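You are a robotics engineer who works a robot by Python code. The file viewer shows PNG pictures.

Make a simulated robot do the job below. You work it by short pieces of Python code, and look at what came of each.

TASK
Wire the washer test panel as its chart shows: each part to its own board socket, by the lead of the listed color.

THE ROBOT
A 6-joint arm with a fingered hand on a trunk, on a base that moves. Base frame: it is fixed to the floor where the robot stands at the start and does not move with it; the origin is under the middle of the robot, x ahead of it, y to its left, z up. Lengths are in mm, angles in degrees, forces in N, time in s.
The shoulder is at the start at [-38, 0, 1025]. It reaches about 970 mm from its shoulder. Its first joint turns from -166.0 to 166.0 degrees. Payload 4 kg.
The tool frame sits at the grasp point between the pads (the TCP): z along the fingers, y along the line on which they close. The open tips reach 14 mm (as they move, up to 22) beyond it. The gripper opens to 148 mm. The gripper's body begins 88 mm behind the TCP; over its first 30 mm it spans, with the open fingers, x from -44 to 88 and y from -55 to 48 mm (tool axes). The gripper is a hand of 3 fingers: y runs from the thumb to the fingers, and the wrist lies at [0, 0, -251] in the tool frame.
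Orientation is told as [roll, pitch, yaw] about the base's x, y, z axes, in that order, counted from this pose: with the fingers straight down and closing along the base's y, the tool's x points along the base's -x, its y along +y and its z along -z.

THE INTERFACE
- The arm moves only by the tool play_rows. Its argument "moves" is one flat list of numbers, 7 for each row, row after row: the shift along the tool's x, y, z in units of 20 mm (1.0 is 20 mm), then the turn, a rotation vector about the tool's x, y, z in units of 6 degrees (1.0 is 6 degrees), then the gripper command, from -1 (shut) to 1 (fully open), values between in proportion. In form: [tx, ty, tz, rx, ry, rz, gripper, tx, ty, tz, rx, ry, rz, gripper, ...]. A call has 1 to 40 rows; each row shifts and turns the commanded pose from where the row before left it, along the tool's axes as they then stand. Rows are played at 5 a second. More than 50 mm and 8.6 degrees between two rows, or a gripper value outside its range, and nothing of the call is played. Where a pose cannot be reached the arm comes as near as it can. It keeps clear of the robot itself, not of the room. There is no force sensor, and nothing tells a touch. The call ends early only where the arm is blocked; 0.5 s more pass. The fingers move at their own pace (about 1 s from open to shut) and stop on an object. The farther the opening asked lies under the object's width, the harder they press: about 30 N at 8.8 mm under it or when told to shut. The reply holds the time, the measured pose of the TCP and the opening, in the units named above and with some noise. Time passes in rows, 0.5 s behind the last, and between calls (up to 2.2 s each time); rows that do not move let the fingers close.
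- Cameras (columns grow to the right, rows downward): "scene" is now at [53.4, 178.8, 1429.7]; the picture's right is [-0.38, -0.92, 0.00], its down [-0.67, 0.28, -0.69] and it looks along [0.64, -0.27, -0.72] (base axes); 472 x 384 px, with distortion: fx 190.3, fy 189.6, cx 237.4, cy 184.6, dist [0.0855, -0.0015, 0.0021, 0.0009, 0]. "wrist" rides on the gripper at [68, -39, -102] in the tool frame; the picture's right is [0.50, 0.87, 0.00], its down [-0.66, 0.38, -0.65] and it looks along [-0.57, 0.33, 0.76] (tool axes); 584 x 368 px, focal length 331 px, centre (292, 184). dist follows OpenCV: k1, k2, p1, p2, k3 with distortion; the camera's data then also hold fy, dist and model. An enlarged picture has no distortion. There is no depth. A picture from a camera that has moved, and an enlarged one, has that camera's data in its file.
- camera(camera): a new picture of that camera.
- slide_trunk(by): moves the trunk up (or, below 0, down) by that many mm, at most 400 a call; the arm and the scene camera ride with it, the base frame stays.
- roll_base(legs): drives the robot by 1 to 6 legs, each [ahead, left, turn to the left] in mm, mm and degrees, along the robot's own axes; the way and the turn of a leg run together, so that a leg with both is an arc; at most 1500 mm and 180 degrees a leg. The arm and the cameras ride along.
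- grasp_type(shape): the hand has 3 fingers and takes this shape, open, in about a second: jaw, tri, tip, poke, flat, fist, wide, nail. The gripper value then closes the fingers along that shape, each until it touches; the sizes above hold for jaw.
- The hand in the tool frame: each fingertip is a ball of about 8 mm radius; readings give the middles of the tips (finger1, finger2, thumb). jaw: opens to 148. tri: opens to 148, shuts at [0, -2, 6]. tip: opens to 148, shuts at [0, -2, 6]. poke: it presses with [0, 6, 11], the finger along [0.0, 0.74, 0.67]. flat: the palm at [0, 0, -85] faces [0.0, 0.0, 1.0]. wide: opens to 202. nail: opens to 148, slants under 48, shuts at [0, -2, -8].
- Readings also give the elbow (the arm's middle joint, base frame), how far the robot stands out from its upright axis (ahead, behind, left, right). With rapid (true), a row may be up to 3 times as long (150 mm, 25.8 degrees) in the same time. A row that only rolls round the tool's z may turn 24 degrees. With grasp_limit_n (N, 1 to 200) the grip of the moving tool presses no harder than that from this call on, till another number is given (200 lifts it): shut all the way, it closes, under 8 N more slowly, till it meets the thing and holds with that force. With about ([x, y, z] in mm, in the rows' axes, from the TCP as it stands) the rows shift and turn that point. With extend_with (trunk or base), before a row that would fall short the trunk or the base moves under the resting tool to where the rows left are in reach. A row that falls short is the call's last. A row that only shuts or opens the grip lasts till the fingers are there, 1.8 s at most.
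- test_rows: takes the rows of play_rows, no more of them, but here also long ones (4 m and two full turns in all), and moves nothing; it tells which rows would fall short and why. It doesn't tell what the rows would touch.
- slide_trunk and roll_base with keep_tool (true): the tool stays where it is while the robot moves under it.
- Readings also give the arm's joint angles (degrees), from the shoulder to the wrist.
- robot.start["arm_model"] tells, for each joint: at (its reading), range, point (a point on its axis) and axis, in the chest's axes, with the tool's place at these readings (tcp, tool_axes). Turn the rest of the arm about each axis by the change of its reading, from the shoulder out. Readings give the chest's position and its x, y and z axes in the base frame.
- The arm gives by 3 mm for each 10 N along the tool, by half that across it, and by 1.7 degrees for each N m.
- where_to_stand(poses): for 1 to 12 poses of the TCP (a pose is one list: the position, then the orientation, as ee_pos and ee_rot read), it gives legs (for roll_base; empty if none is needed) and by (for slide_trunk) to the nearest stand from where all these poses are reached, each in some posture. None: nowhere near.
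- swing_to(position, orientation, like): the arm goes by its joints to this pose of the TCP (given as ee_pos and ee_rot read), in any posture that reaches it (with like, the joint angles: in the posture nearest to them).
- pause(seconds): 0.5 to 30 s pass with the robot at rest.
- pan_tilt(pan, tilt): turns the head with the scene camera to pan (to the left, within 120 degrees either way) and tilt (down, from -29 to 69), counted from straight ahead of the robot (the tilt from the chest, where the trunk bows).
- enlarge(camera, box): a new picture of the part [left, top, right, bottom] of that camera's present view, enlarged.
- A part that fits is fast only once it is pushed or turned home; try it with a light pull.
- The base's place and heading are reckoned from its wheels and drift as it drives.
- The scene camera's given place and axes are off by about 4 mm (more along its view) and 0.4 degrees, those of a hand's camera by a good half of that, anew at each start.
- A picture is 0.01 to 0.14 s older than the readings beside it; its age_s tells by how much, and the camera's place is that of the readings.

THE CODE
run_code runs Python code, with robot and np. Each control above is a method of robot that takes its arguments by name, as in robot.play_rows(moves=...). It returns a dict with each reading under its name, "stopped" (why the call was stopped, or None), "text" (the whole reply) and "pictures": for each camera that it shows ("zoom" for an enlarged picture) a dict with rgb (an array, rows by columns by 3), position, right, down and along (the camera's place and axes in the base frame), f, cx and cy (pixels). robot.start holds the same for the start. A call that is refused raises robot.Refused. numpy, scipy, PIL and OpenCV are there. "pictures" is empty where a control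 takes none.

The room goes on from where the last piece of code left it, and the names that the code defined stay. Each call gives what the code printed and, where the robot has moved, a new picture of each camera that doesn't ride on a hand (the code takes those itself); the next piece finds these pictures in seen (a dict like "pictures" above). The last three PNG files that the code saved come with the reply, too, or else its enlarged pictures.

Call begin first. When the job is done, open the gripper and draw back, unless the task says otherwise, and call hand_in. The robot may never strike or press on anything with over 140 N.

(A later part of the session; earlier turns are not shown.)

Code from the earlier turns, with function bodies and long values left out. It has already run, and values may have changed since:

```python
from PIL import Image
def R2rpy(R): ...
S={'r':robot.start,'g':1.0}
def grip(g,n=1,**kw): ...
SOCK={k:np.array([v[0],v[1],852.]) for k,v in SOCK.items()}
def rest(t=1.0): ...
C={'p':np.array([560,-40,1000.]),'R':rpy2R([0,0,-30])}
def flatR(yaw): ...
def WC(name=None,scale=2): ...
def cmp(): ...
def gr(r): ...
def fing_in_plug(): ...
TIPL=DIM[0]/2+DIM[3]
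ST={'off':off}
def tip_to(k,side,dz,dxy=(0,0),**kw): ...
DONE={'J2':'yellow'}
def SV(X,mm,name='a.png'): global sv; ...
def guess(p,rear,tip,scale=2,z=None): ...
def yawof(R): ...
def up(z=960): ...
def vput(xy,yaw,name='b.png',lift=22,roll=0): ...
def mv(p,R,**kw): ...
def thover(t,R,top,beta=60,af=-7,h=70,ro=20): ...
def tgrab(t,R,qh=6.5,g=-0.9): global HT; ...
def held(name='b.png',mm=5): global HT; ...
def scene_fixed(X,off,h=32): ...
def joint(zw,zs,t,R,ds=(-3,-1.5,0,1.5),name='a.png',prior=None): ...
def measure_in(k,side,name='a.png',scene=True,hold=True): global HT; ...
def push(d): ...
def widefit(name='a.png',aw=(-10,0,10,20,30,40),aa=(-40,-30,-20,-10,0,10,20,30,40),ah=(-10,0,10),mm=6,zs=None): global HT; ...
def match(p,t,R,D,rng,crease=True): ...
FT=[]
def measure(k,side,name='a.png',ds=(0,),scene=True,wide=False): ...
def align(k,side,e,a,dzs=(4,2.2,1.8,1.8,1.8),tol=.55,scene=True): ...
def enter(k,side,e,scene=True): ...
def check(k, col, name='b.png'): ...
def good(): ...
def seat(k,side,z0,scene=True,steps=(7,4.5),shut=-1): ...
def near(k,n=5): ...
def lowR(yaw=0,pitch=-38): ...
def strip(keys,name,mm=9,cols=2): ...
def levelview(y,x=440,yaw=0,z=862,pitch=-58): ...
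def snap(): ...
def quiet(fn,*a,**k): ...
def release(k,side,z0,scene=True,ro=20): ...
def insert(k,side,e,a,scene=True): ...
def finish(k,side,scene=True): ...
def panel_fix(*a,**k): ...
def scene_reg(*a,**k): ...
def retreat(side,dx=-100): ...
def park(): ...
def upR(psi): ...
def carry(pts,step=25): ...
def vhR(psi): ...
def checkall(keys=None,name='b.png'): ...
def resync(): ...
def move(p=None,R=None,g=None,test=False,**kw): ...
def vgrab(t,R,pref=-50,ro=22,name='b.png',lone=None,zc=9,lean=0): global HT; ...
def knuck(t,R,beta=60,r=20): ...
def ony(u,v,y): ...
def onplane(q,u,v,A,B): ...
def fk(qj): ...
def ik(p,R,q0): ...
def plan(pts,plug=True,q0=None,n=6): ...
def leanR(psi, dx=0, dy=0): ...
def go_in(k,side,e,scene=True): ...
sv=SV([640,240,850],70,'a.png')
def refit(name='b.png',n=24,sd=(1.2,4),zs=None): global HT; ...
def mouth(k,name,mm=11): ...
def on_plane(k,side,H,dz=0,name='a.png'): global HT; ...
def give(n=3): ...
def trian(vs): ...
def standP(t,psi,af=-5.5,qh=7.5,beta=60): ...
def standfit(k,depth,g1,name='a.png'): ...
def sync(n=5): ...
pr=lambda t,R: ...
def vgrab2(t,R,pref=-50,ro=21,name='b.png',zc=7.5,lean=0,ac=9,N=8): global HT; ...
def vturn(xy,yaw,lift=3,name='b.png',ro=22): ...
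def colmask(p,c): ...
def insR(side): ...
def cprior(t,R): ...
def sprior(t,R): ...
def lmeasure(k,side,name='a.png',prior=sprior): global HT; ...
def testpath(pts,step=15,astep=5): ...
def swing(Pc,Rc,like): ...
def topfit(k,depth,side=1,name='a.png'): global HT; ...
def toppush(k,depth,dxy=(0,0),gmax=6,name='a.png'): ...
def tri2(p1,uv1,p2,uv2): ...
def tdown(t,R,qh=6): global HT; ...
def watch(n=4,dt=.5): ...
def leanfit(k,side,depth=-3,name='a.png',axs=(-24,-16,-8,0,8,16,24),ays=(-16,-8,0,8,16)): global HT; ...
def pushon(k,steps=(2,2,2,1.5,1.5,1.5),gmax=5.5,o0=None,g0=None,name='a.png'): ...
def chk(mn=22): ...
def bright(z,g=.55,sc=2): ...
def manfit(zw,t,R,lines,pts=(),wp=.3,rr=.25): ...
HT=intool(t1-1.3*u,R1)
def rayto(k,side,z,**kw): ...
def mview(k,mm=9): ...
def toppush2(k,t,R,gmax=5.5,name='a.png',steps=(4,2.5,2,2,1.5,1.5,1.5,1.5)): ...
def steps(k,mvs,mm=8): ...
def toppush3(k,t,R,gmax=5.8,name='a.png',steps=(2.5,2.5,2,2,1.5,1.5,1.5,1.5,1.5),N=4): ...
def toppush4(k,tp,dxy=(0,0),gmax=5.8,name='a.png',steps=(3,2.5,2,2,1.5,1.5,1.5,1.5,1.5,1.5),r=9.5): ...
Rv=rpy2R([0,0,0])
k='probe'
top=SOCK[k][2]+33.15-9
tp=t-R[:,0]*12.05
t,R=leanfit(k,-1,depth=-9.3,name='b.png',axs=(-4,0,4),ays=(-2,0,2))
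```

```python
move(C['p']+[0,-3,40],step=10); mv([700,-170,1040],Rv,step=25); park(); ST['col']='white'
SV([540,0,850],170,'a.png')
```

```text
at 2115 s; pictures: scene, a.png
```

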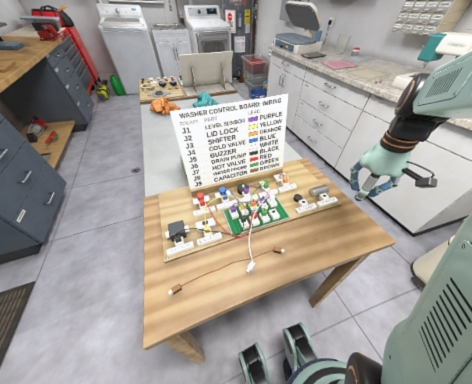

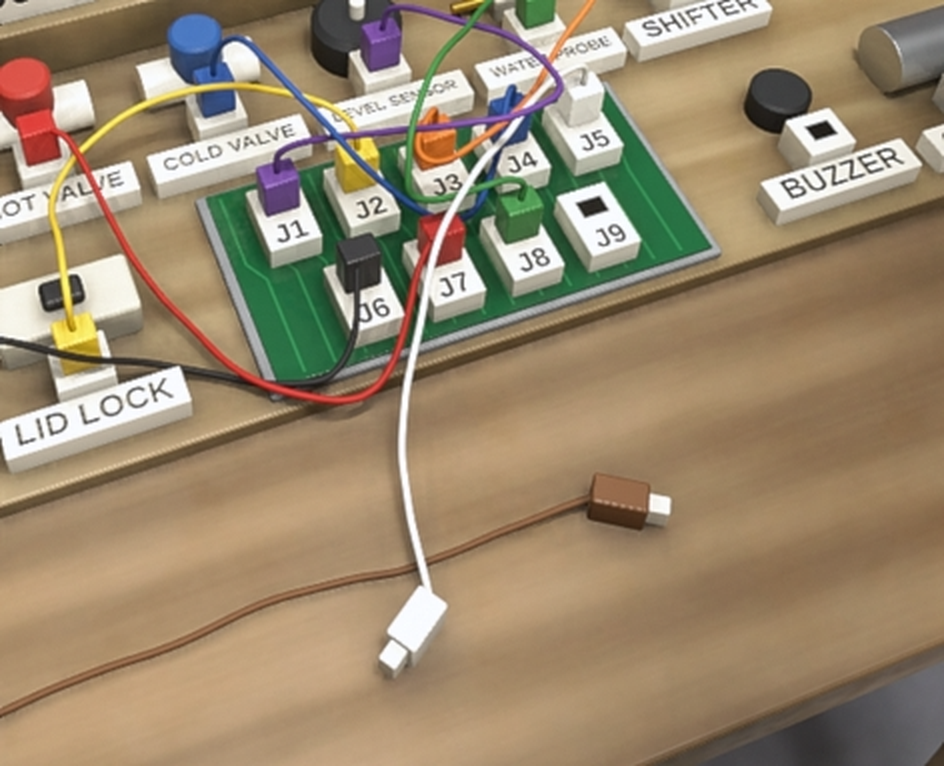

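```python
t,R=guess(sv,(430,597),(388,665)); ST['off']=np.zeros(3); FT.clear()
mv([490,0,980],[0,0,-50],g=gr(26))
t,R=vgrab(t,R,pref=-45)
print(fing_in_plug(),S['r']['gripper_width'],R2rpy(C['R']))
t,R=vturn([466,78],95,lift=4); knuck(t,R,58)
```

```text
[471.39  57.59 828.2 ] 126.1 32.5
plug [469.85  58.73 826.66] [ -0.23  -0.31 122.45] (0.97, 98, [98])
plug [470.14  60.35 827.73] [ -0.49  -0.64 124.69] (0.76, 68, [68])
in hand [ 6.5  -2.27  7.51] a [ 0.89 -0.45 -0.01] h [-0.01  0.   -1.  ] (0.86, 78, [78]) [[12.0, 8.9, 6.4], [-10.1, 6.2, 5.1], [-0.2, -13.4, 4.4]]
[ -0.12  -0.74 149.16]
[[-0.1, -12.5, 1.1], [-18.6, -0.1, 2.6], [-0.9, 12.9, 3.1]] 13.3 [  0.     0.   -57.55]
plug [463.37  66.82 828.55] [ 0.12  2.56 92.48] (0.85, 77, [77])
[[481.0, 59.0, 826.0], [492.0, 42.0, 830.0], [512.0, 12.0, 837.0], [502.0, -27.0, 869.0]]
[[446.0, 58.0, 826.0], [437.0, 39.0, 830.0], [420.0, 8.0, 837.0], [433.0, -30.0, 869.0]]
at 2132 s; pictures: scene, b.png
```

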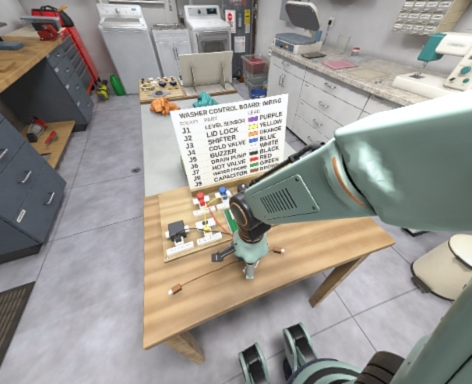

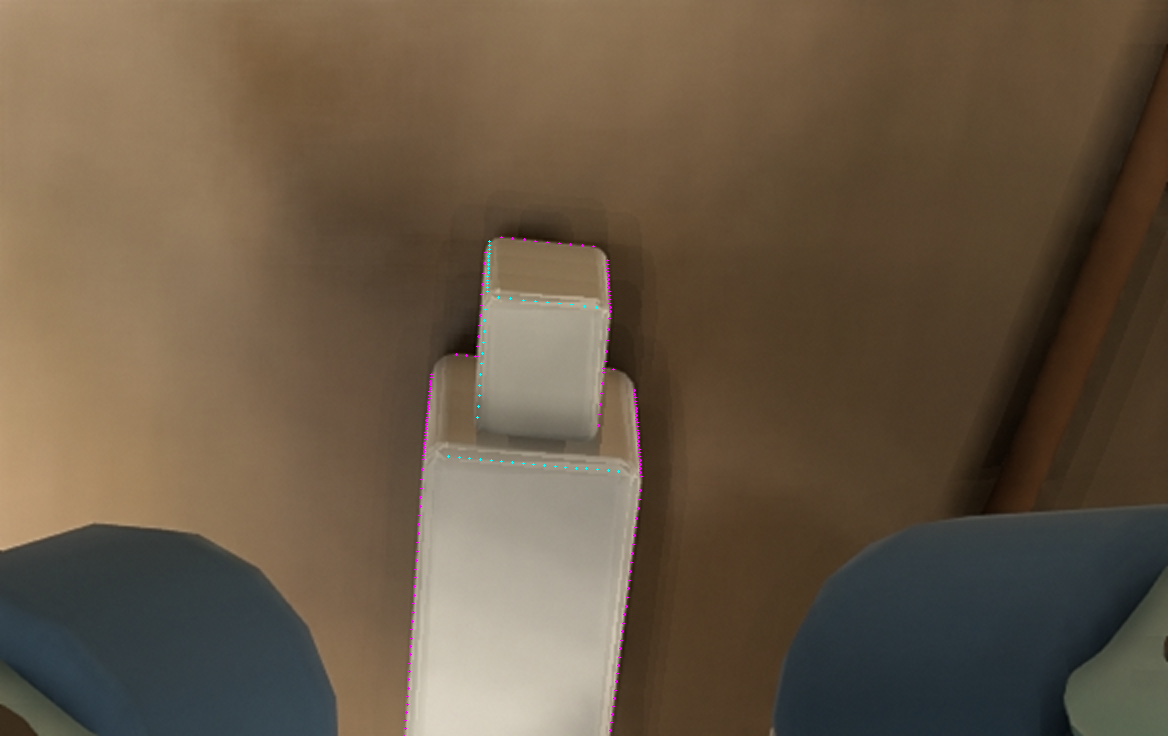

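```python
up(960); FT.clear(); ST['off']=np.zeros(3); R=flatR(yawof(R))
mv([485,30,970],[0,0,-150],g=gr(24))
t,R=thover(t,R,'thumb',beta=58); WC('b.png')
```

```text
plug [463.96  67.38 828.53] [-0.17  2.73 92.66] (0.98, 52, [52])
at 2139 s; pictures: scene, a.png, b.png
```

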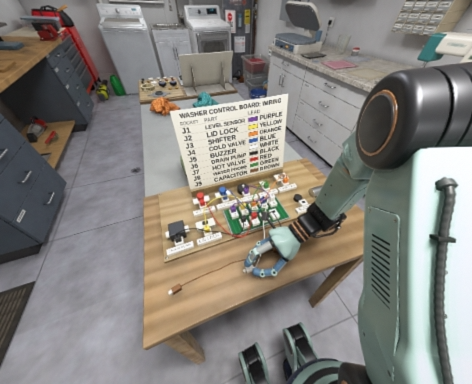

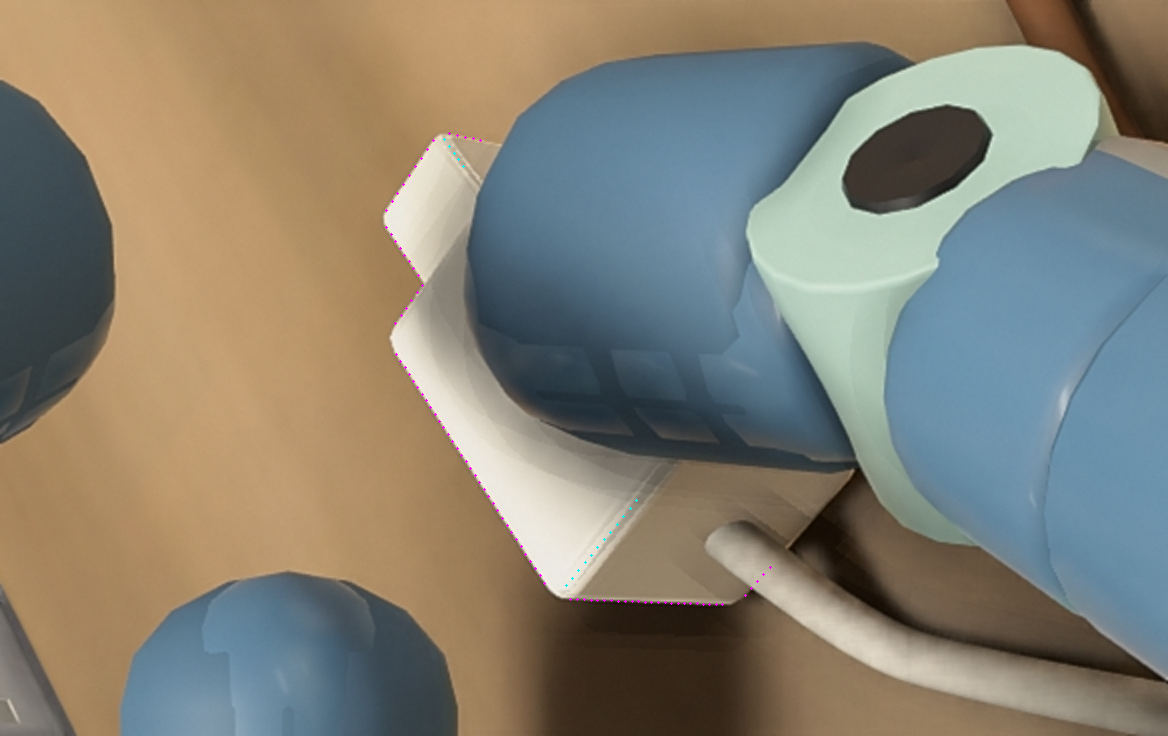

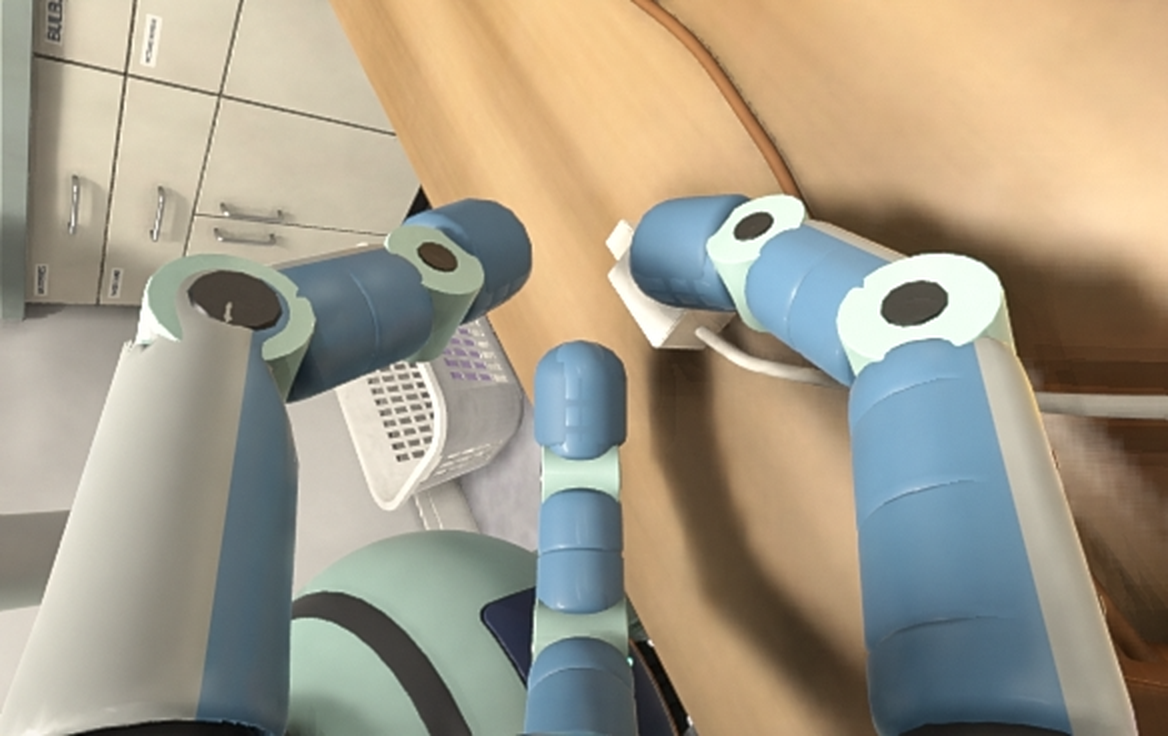

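```python
t,R=tdown(t,R,6)
f=np.array(fing_in_plug())
if abs(f[:2,1].mean())<2.2 and f[:2,2].max()<4:
    grip(-0.91,grasp_limit_n=7); watch(2); move(C['p']+[1,-2,7],step=3); watch(1); held('b.png')
```

```text
plug [464.65  67.82 828.77] [ 0.12  2.77 92.93] (0.83, 69, [69])
plug [464.14  68.55 827.81] [ 0.27  2.86 92.71] (0.79, 60, [60])
open [[-7.6, -18.1, 0.1], [-7.6, 16.5, -1.2], [6.5, -0.5, 24.3]] [[17.6, 7.5, 5.9], [-17.0, 8.4, 6.5], [0.2, -20.6, 6.4]]
10.0 [[11.0, 4.5, 6.1], [-12.2, 6.6, 6.2], [0.3, -10.9, 5.2]]
10.0 [[11.0, 4.5, 6.1], [-12.2, 6.6, 6.2], [0.3, -10.9, 5.2]]
10.3 [[11.0, 4.5, 6.1], [-12.2, 6.6, 6.2], [0.3, -10.9, 5.2]]
held [-1.18  2.7  12.34] lean 26.3 [[-6.5, -12.2, 0.9], [-7.1, 11.1, -0.5], [-0.4, -1.8, 15.3]] 10.3
at 2145 s; pictures: scene, a.png, b.png
```

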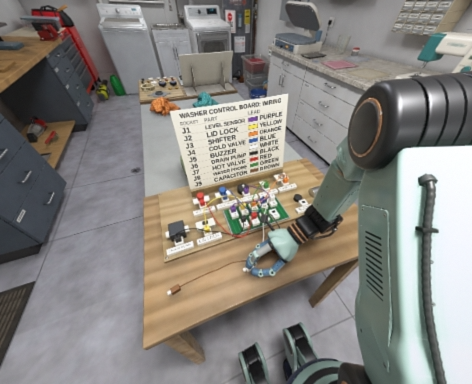

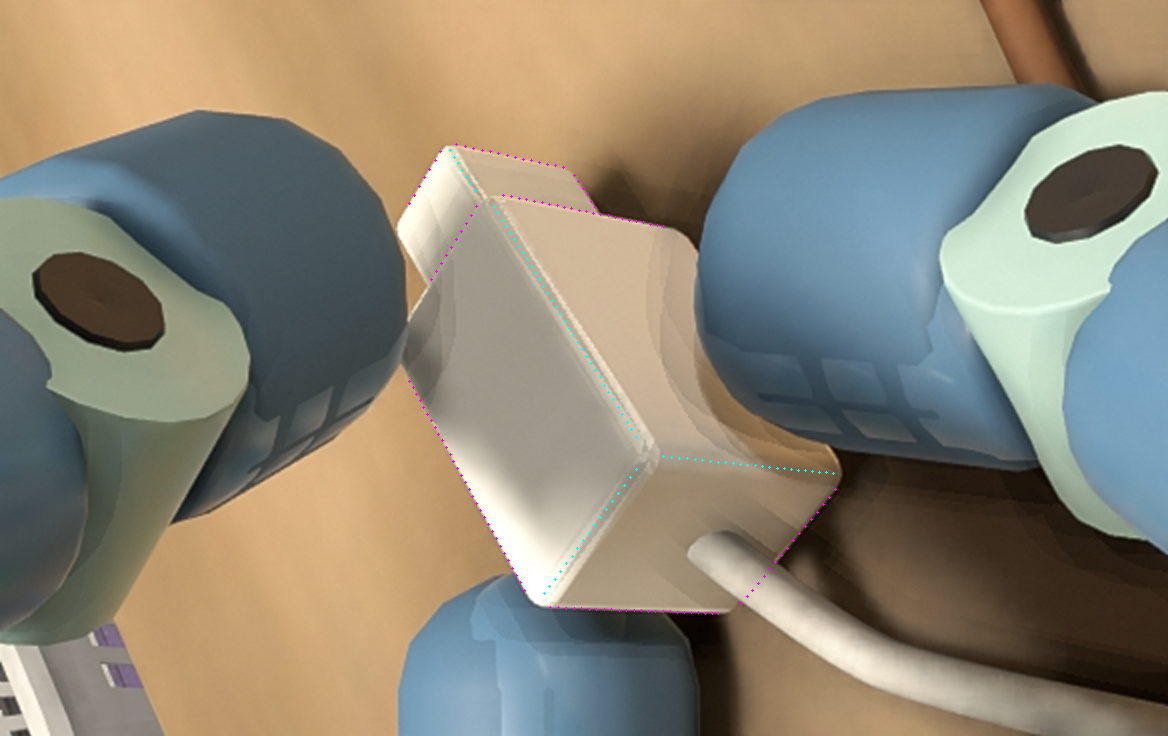

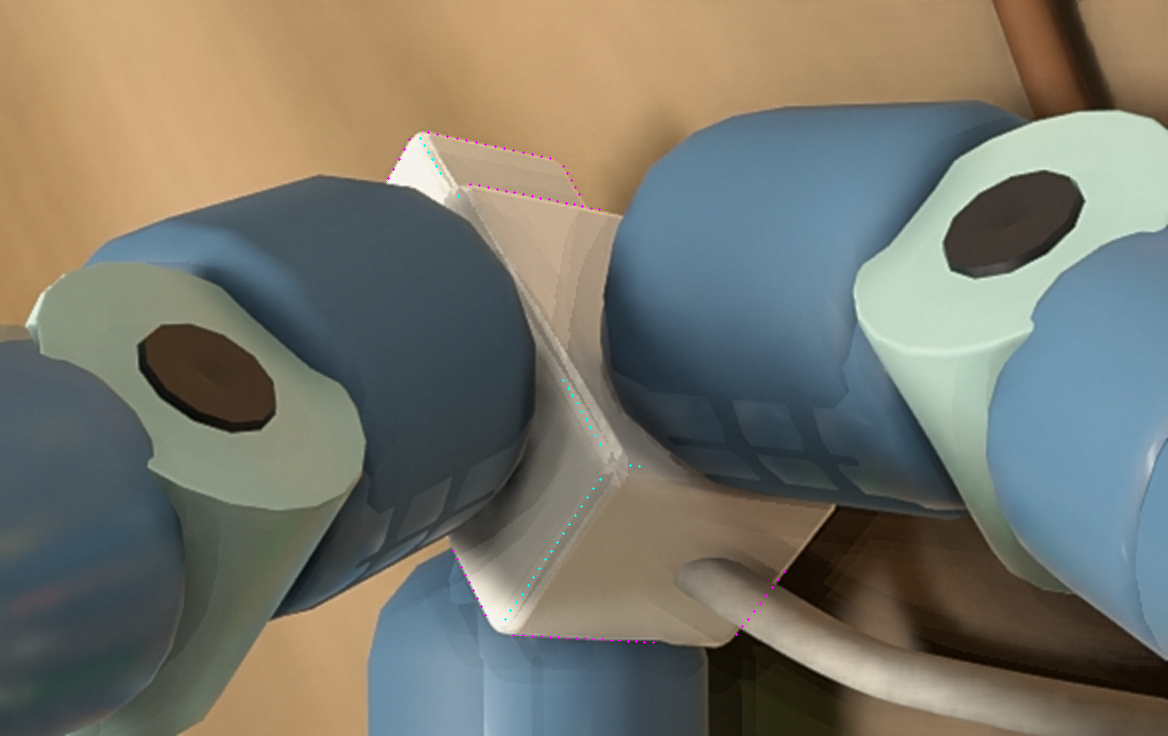

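```python
t=C['p']+C['R']@HT[0]; R=C['R']@HT[1]
path=[((478,52,880),R),((480,-20,960),vhR(135)),((480,-130,990),vhR(200)),((530,-250,975),vhR(262)),((595,-240,925),270),(SOCK['buzz']+[0,0,TIPL+12],insR(-1))]
plan(path)
for p_ in path[:5]: carry([p_],step=15); chk()
rest(.5); held('b.png'); SV([620,-160,900],140,'a.png')
```

```text
[480.  43. 889.] [ 27.  20. 129.  54.  73.  16.] margin 15 err 0.0
[479. -17. 972.] [  4. -13. 129.   1.  53.  41.] margin 18 err 0.0
[ 477. -130. 1002.] [ 25. -11. 122.   5.  59. -48.] margin 19 err 0.0
[ 528. -253.  987.] [  38.    6.  105.    8.   61. -123.] margin 27 err 0.0
[ 594. -248.  935.] [  41.   28.   85.   27.   79. -141.] margin 31 err 0.0
[ 617. -231.  898.] [  38.   31.   85.   28.   75. -139.] margin 32 err 0.0
held [-1.41  3.39 12.62] lean 24.1 [[-6.6, -12.3, 1.5], [-7.0, 10.9, -0.1], [-1.6, -1.6, 14.6]] 9.4
at 2156 s; pictures: scene, b.png, a.png
```

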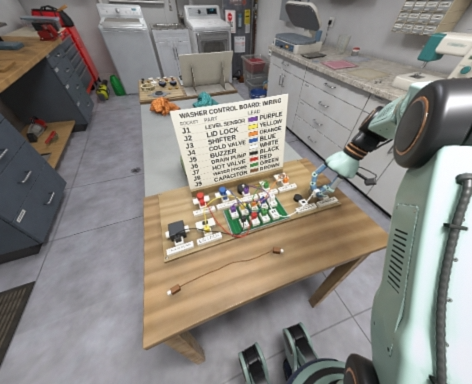

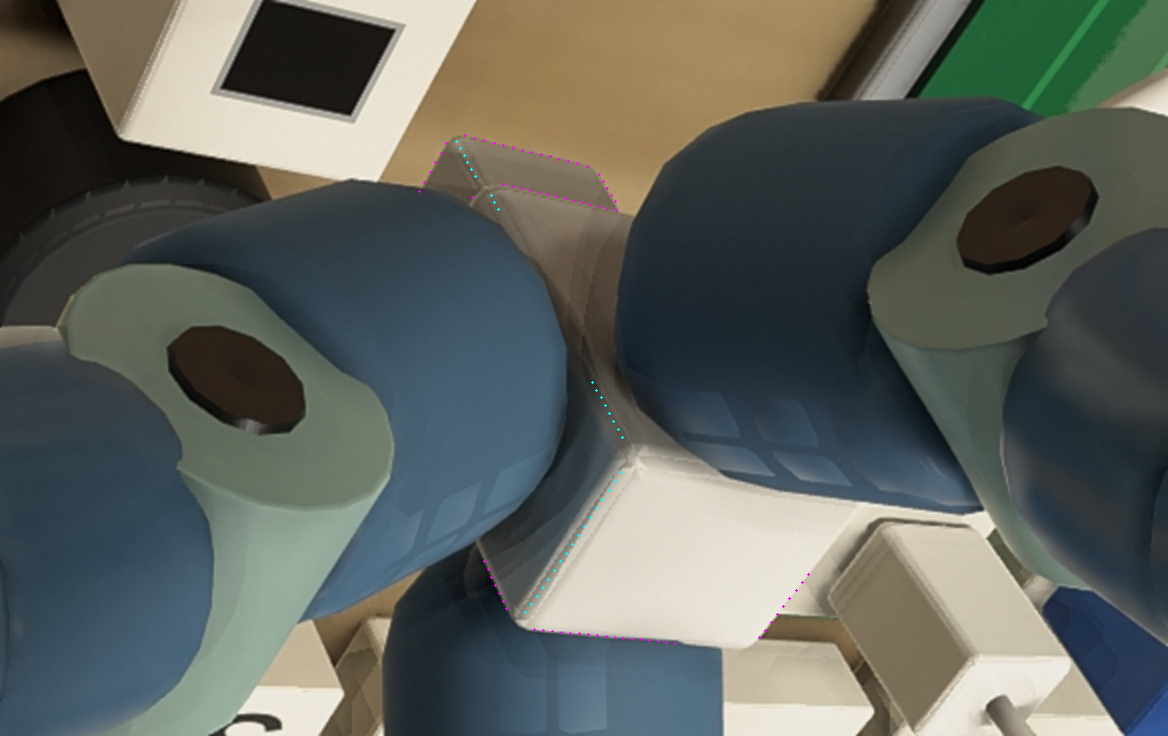

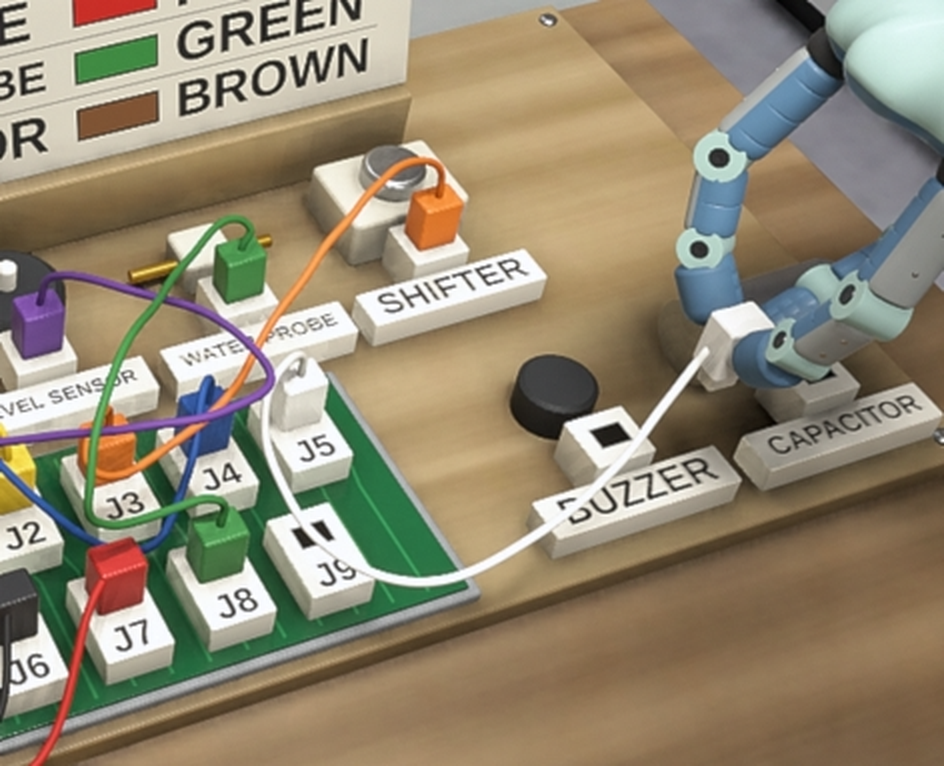

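```python
path=[((620,-300,960),270),((680,-375,930),270),((740,-355,925),270)]
plan(path)
for p_ in path: carry([p_],step=12); chk()
rest(.5); SV([660,-220,900],170,'a.png'); print(S['r']['fingertips'],S['r']['gripper_width'])
```

```text
[ 619. -308.  970.] [  44.   35.   66.   24.   90. -138.] margin 25 err 0.0
[ 679. -383.  940.] [  45.   65.   12.   26.  111. -128.] margin 4 err 4.7
[ 739. -363.  935.] [  41.   65.   12.   27.  105. -124.] margin 5 err 24.9
Traceback (most recent call last):
  File "code350", line 3, in <module>
    for p_ in path: carry([p_],step=12); chk()
                    ~~~~~^^^^^^^^^^^^^^
  File "code90", line 6, in carry
    R=upR(R) if np.isscalar(R) else R; Rc=R@HT[1].T; mv(np.asarray(P,float)-Rc@HT[0],Rc,step=step)
                                                     ~~^^^^^^^^^^^^^^^^^^^^^^^^^^^^^^^^^^^^^^^^^^^
  File "code46", line 4, in mv
    if not tx.startswith('every'): raise RuntimeError(tx)
                                   ^^^^^^^^^^^^^^^^^^^^^^
RuntimeError: would fall short: row 3 (row 3: the arm is stretched; short by 9.0 mm and 0.0 degrees; the last pose is in reach with the trunk moved by 50.0 mm; with extend_with the robot looks for a place from which the rows are in reach)
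fingertips at the last pose, as now bent (base frame): [[667.0, -377.0, 937.0], [692.0, -376.0, 937.0], [679.0, -391.0, 933.0]]
at 2157 s; pictures: scene
```

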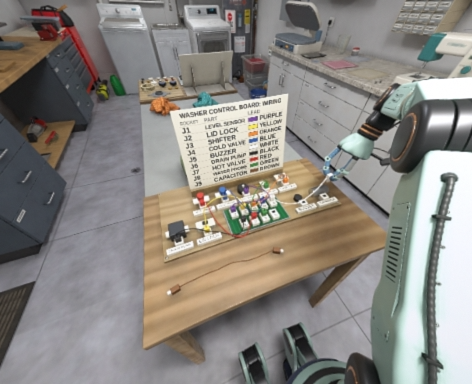

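```python
path=[((675,-375,935),vhR(270)),((715,-362,925),vhR(270))]
plan(path)
for p_ in path: carry([p_],step=12); chk()
rest(.5); SV([660,-220,900],170,'a.png'); print(S['r']['fingertips'],S['r']['gripper_width'])
```

```text
[ 674. -378.  948.] [  38.   38.   58.    7.   75. -130.] margin 28 err 0.0
[ 714. -365.  938.] [  35.   44.   48.    6.   79. -126.] margin 36 err 0.0
[[11.0, 4.5, 6.1], [-12.2, 6.6, 6.2], [-1.1, -8.3, 5.1]] 9.3
at 2161 s; pictures: scene, a.png
```

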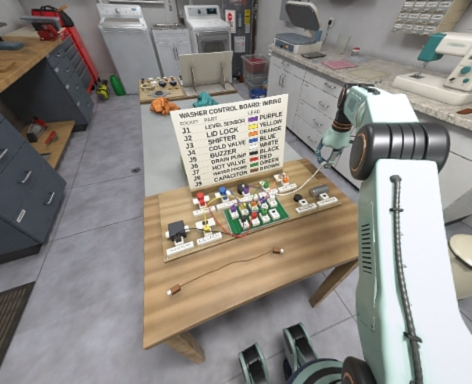

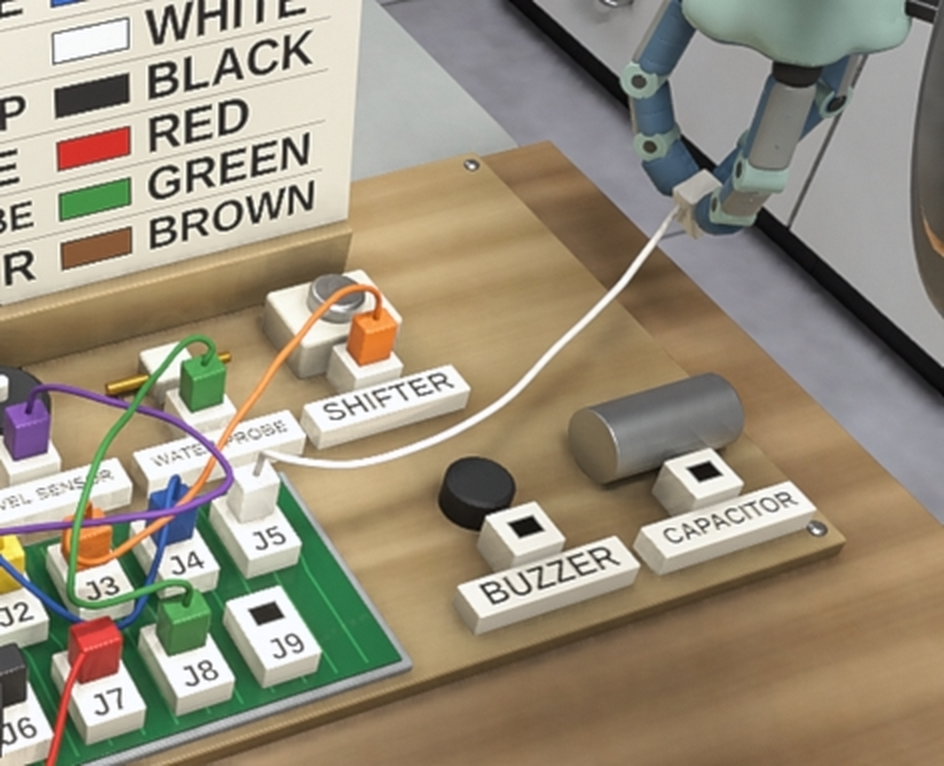

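```python
held('b.png')
path=[((735,-320,900),vhR(270)),((715,-290,895),vhR(270)),((660,-262,905),leanR(270,0,-12))]
for p_ in path: carry([p_],step=10); chk()
rest(.5); SV([660,-200,880],140,'a.png'); print(S['r']['fingertips'],S['r']['gripper_width'])
```

```text
held [-1.51  4.27 12.73] lean 22.9 [[-6.4, -12.5, 1.9], [-6.7, 10.8, 0.8], [-2.2, -0.9, 14.5]] 9.3
[[11.9, 5.7, 5.9], [-12.2, 6.6, 6.2], [-0.3, -9.3, 4.0]] 9.6
at 2166 s; pictures: scene, b.png, a.png
```

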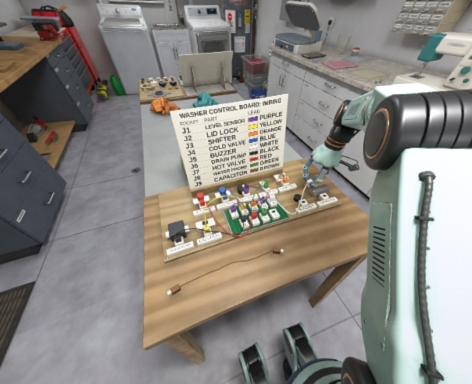

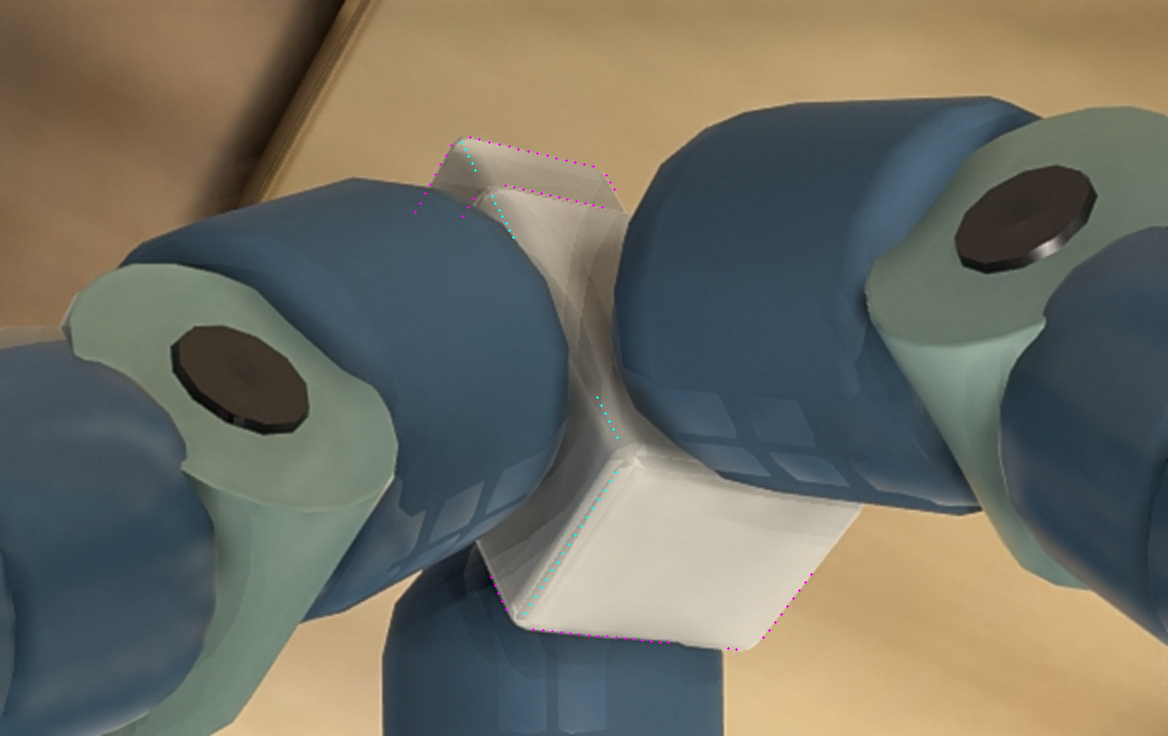

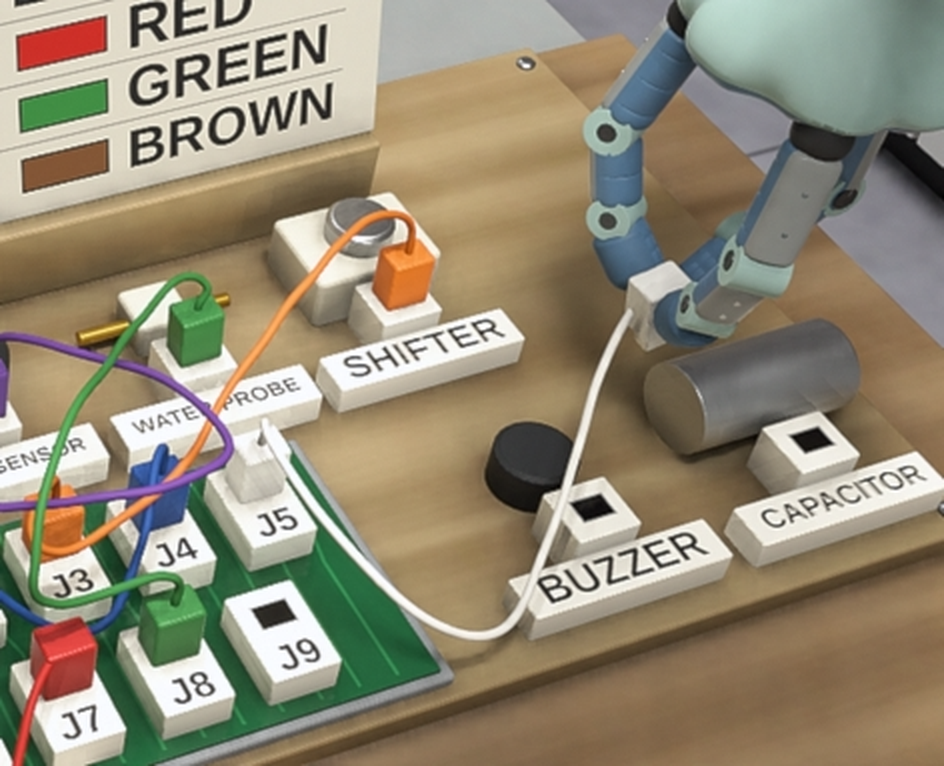

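```python
print(C['p'], S['r']['ee_pos'], S['r']['ee_rot'], S['r']['fingertips'], S['r']['gripper_width'])
WC('b.png'); SV([590,-170,840],230,'a.png')
```

```text
[ 658.49 -268.82  916.56] [660.0, -269.7, 916.6] [11.9, 0.2, -0.1] [[11.9, 5.7, 5.9], [-12.2, 6.6, 6.2], [-0.3, -9.3, 4.0]] 9.6
at 2166 s; pictures: b.png, a.png
```

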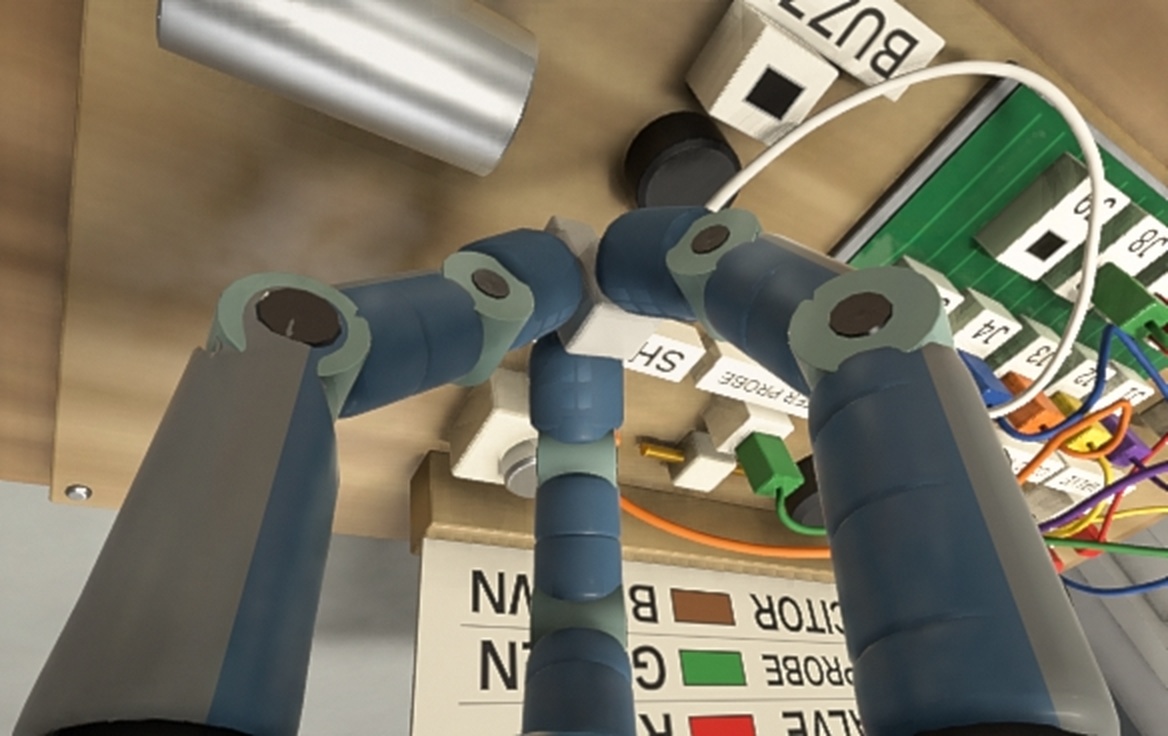

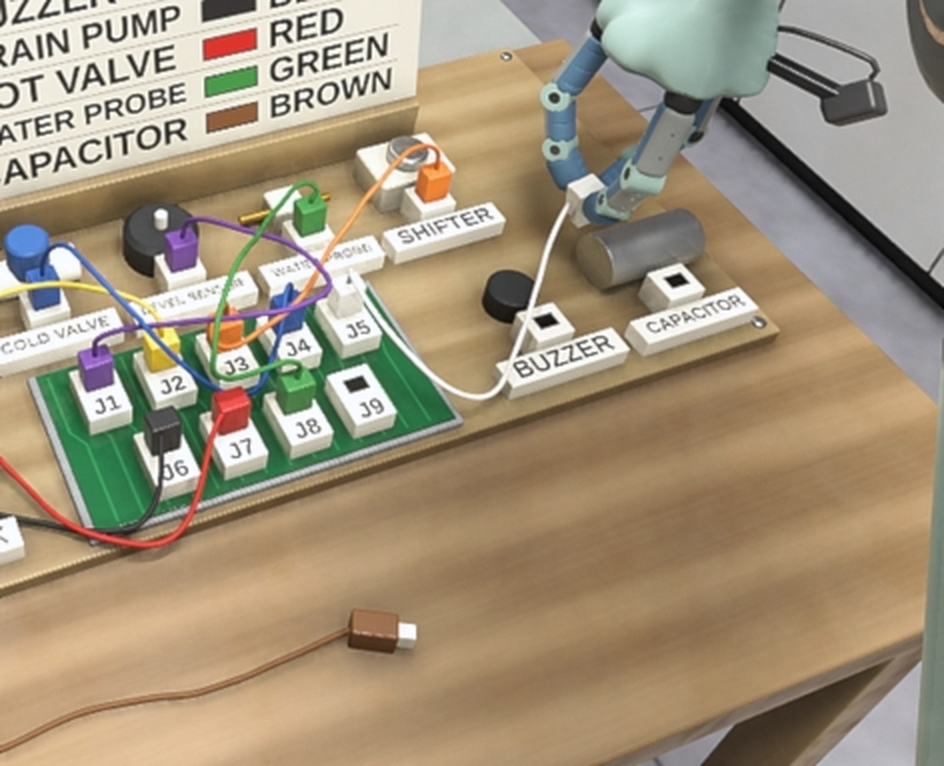

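```python
k,side='buzz',-1; FT.clear(); ST['off']=np.zeros(3)
print(tip_to(k,side,20,test=True))
tip_to(k,side,26,step=10); chk(); rest(.5)
print(S['r']['fingertips'],S['r']['gripper_width'])
WC('b.png'); SV([600,-170,850],130,'a.png')
```

```text
every row is in reach
fingertips at the last pose, as now bent (base frame): [[604.0, -225.0, 903.0], [629.0, -225.0, 903.0], [616.0, -240.0, 899.0]]
[[11.9, 5.7, 5.9], [-13.5, 6.8, 5.7], [-0.3, -9.3, 4.0]] 9.7
at 2168 s; pictures: scene, b.png, a.png
```

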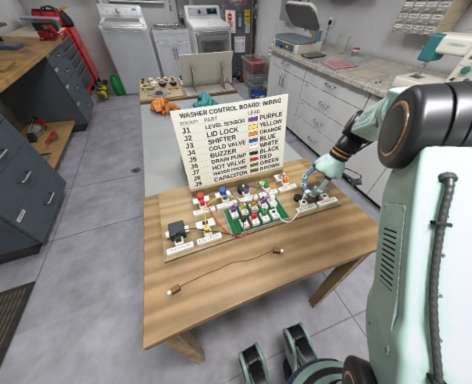

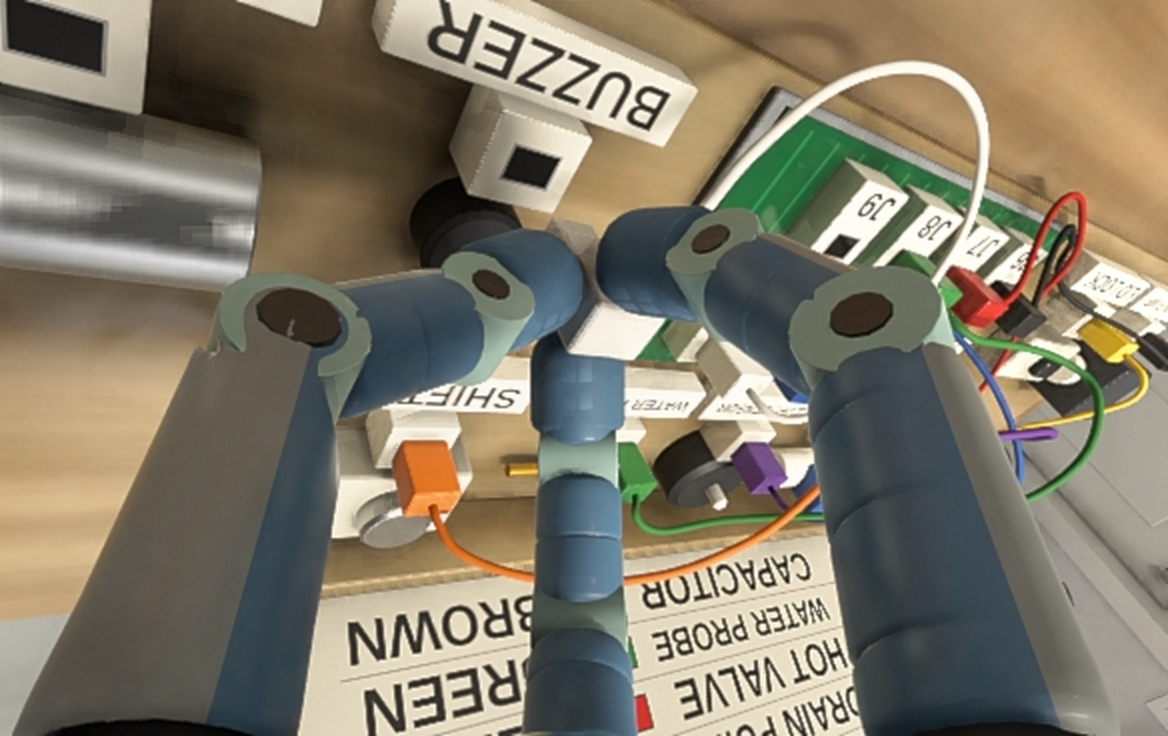

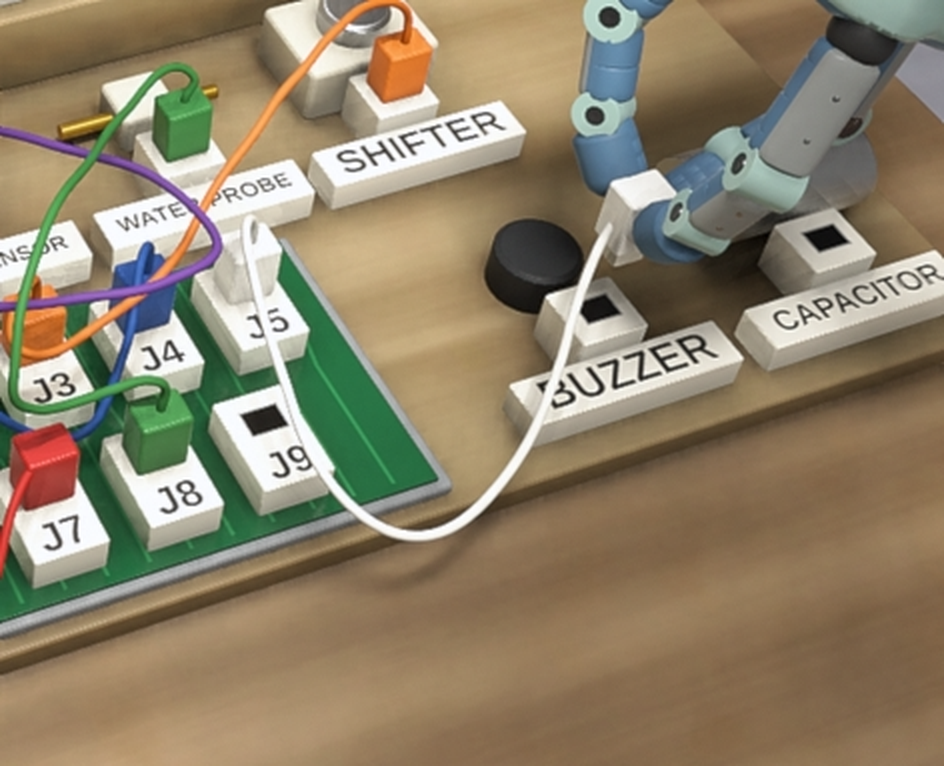

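```python
tip_to(k,side,9,step=6); chk(); rest(.5)
e,a=quiet(measure,k,side,'a.png',wide=True)
print(ST['off'])
z,b=mview(k,14); Image.fromarray(b).save('b.png')
```

```text
off [ 0.1  1.1 -0.3] {'buzz': 42, 'cap': 41} TIP [-0.49 -0.89 10.08] TILT [ 0.44  0.01 -0.73] fingers [[-6.3, -13.0, 1.0], [-6.5, 12.4, 0.7], [-2.2, -1.2, 15.9]] w 9.7
   q (0.73, 94, [46, 48])
[ 0.14  1.13 -0.33]
at 2170 s; pictures: scene, a.png, b.png
```

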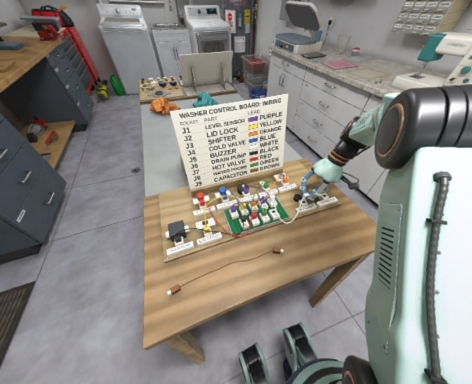

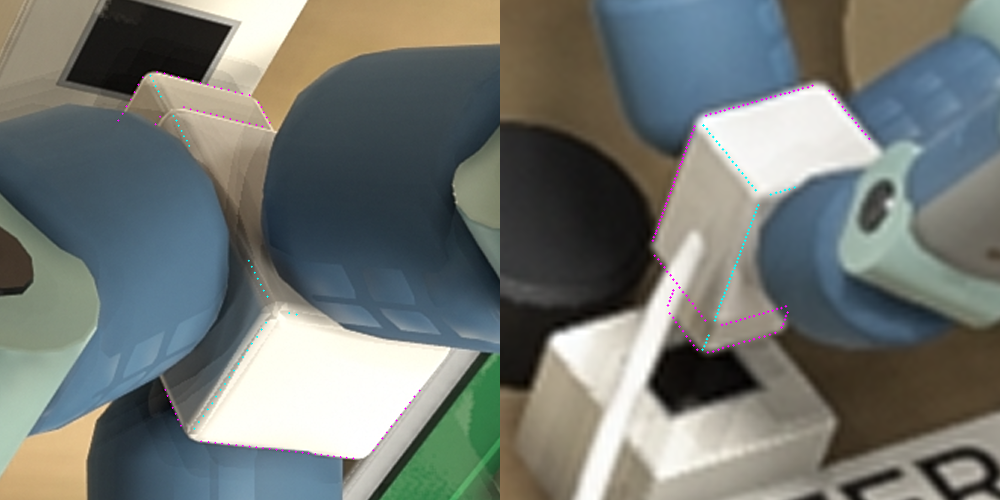

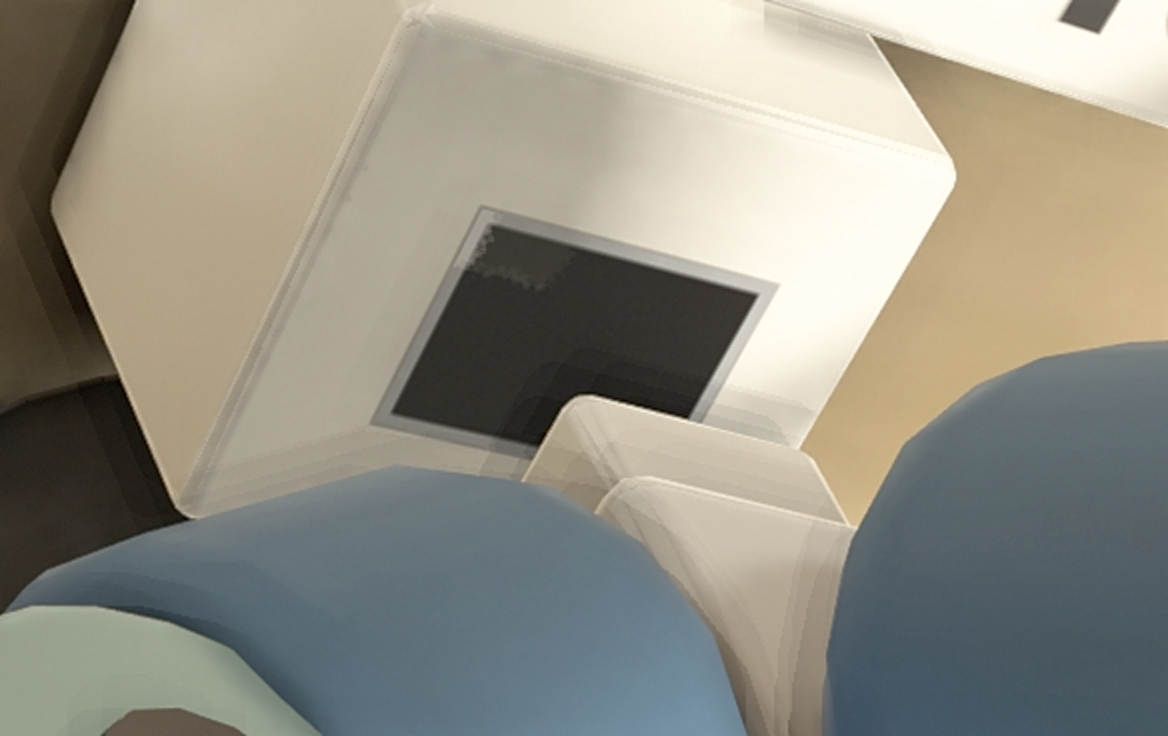

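```python
move(C['p']+[0.4,0.8,-6],n=3); rest(.5)
e,a=quiet(measure,k,side,'b.png')
ST['g0']=give(3); print(ST['g0'])
steps(k,[(0,0,-1.2),(0,0,-1.0)])
```

```text
off [ 0.1  1.  -0.6] {'buzz': 30, 'cap': 36} TIP [-0.04  0.07  4.31] TILT [ 0.47 -0.03 -0.72] fingers [[-6.3, -13.0, 1.1], [-6.5, 12.5, 0.7], [-2.2, -1.2, 15.9]] w 9.7
   q (0.73, 94, [46, 48])
[ 0.1 -0.1  0.6]
(0, 0, -1.2) give [-0.7  0.3  0.5] [[11.7, 6.5, 6.1], [-13.5, 6.8, 5.7], [-0.3, -9.3, 4.0]]
(0, 0, -1.0) give [-0.8 -0.5 -0.2] [[11.7, 6.5, 6.1], [-13.5, 6.8, 5.7], [-0.3, -9.3, 4.0]]
at 2176 s; pictures: scene, b.png, a.png
```

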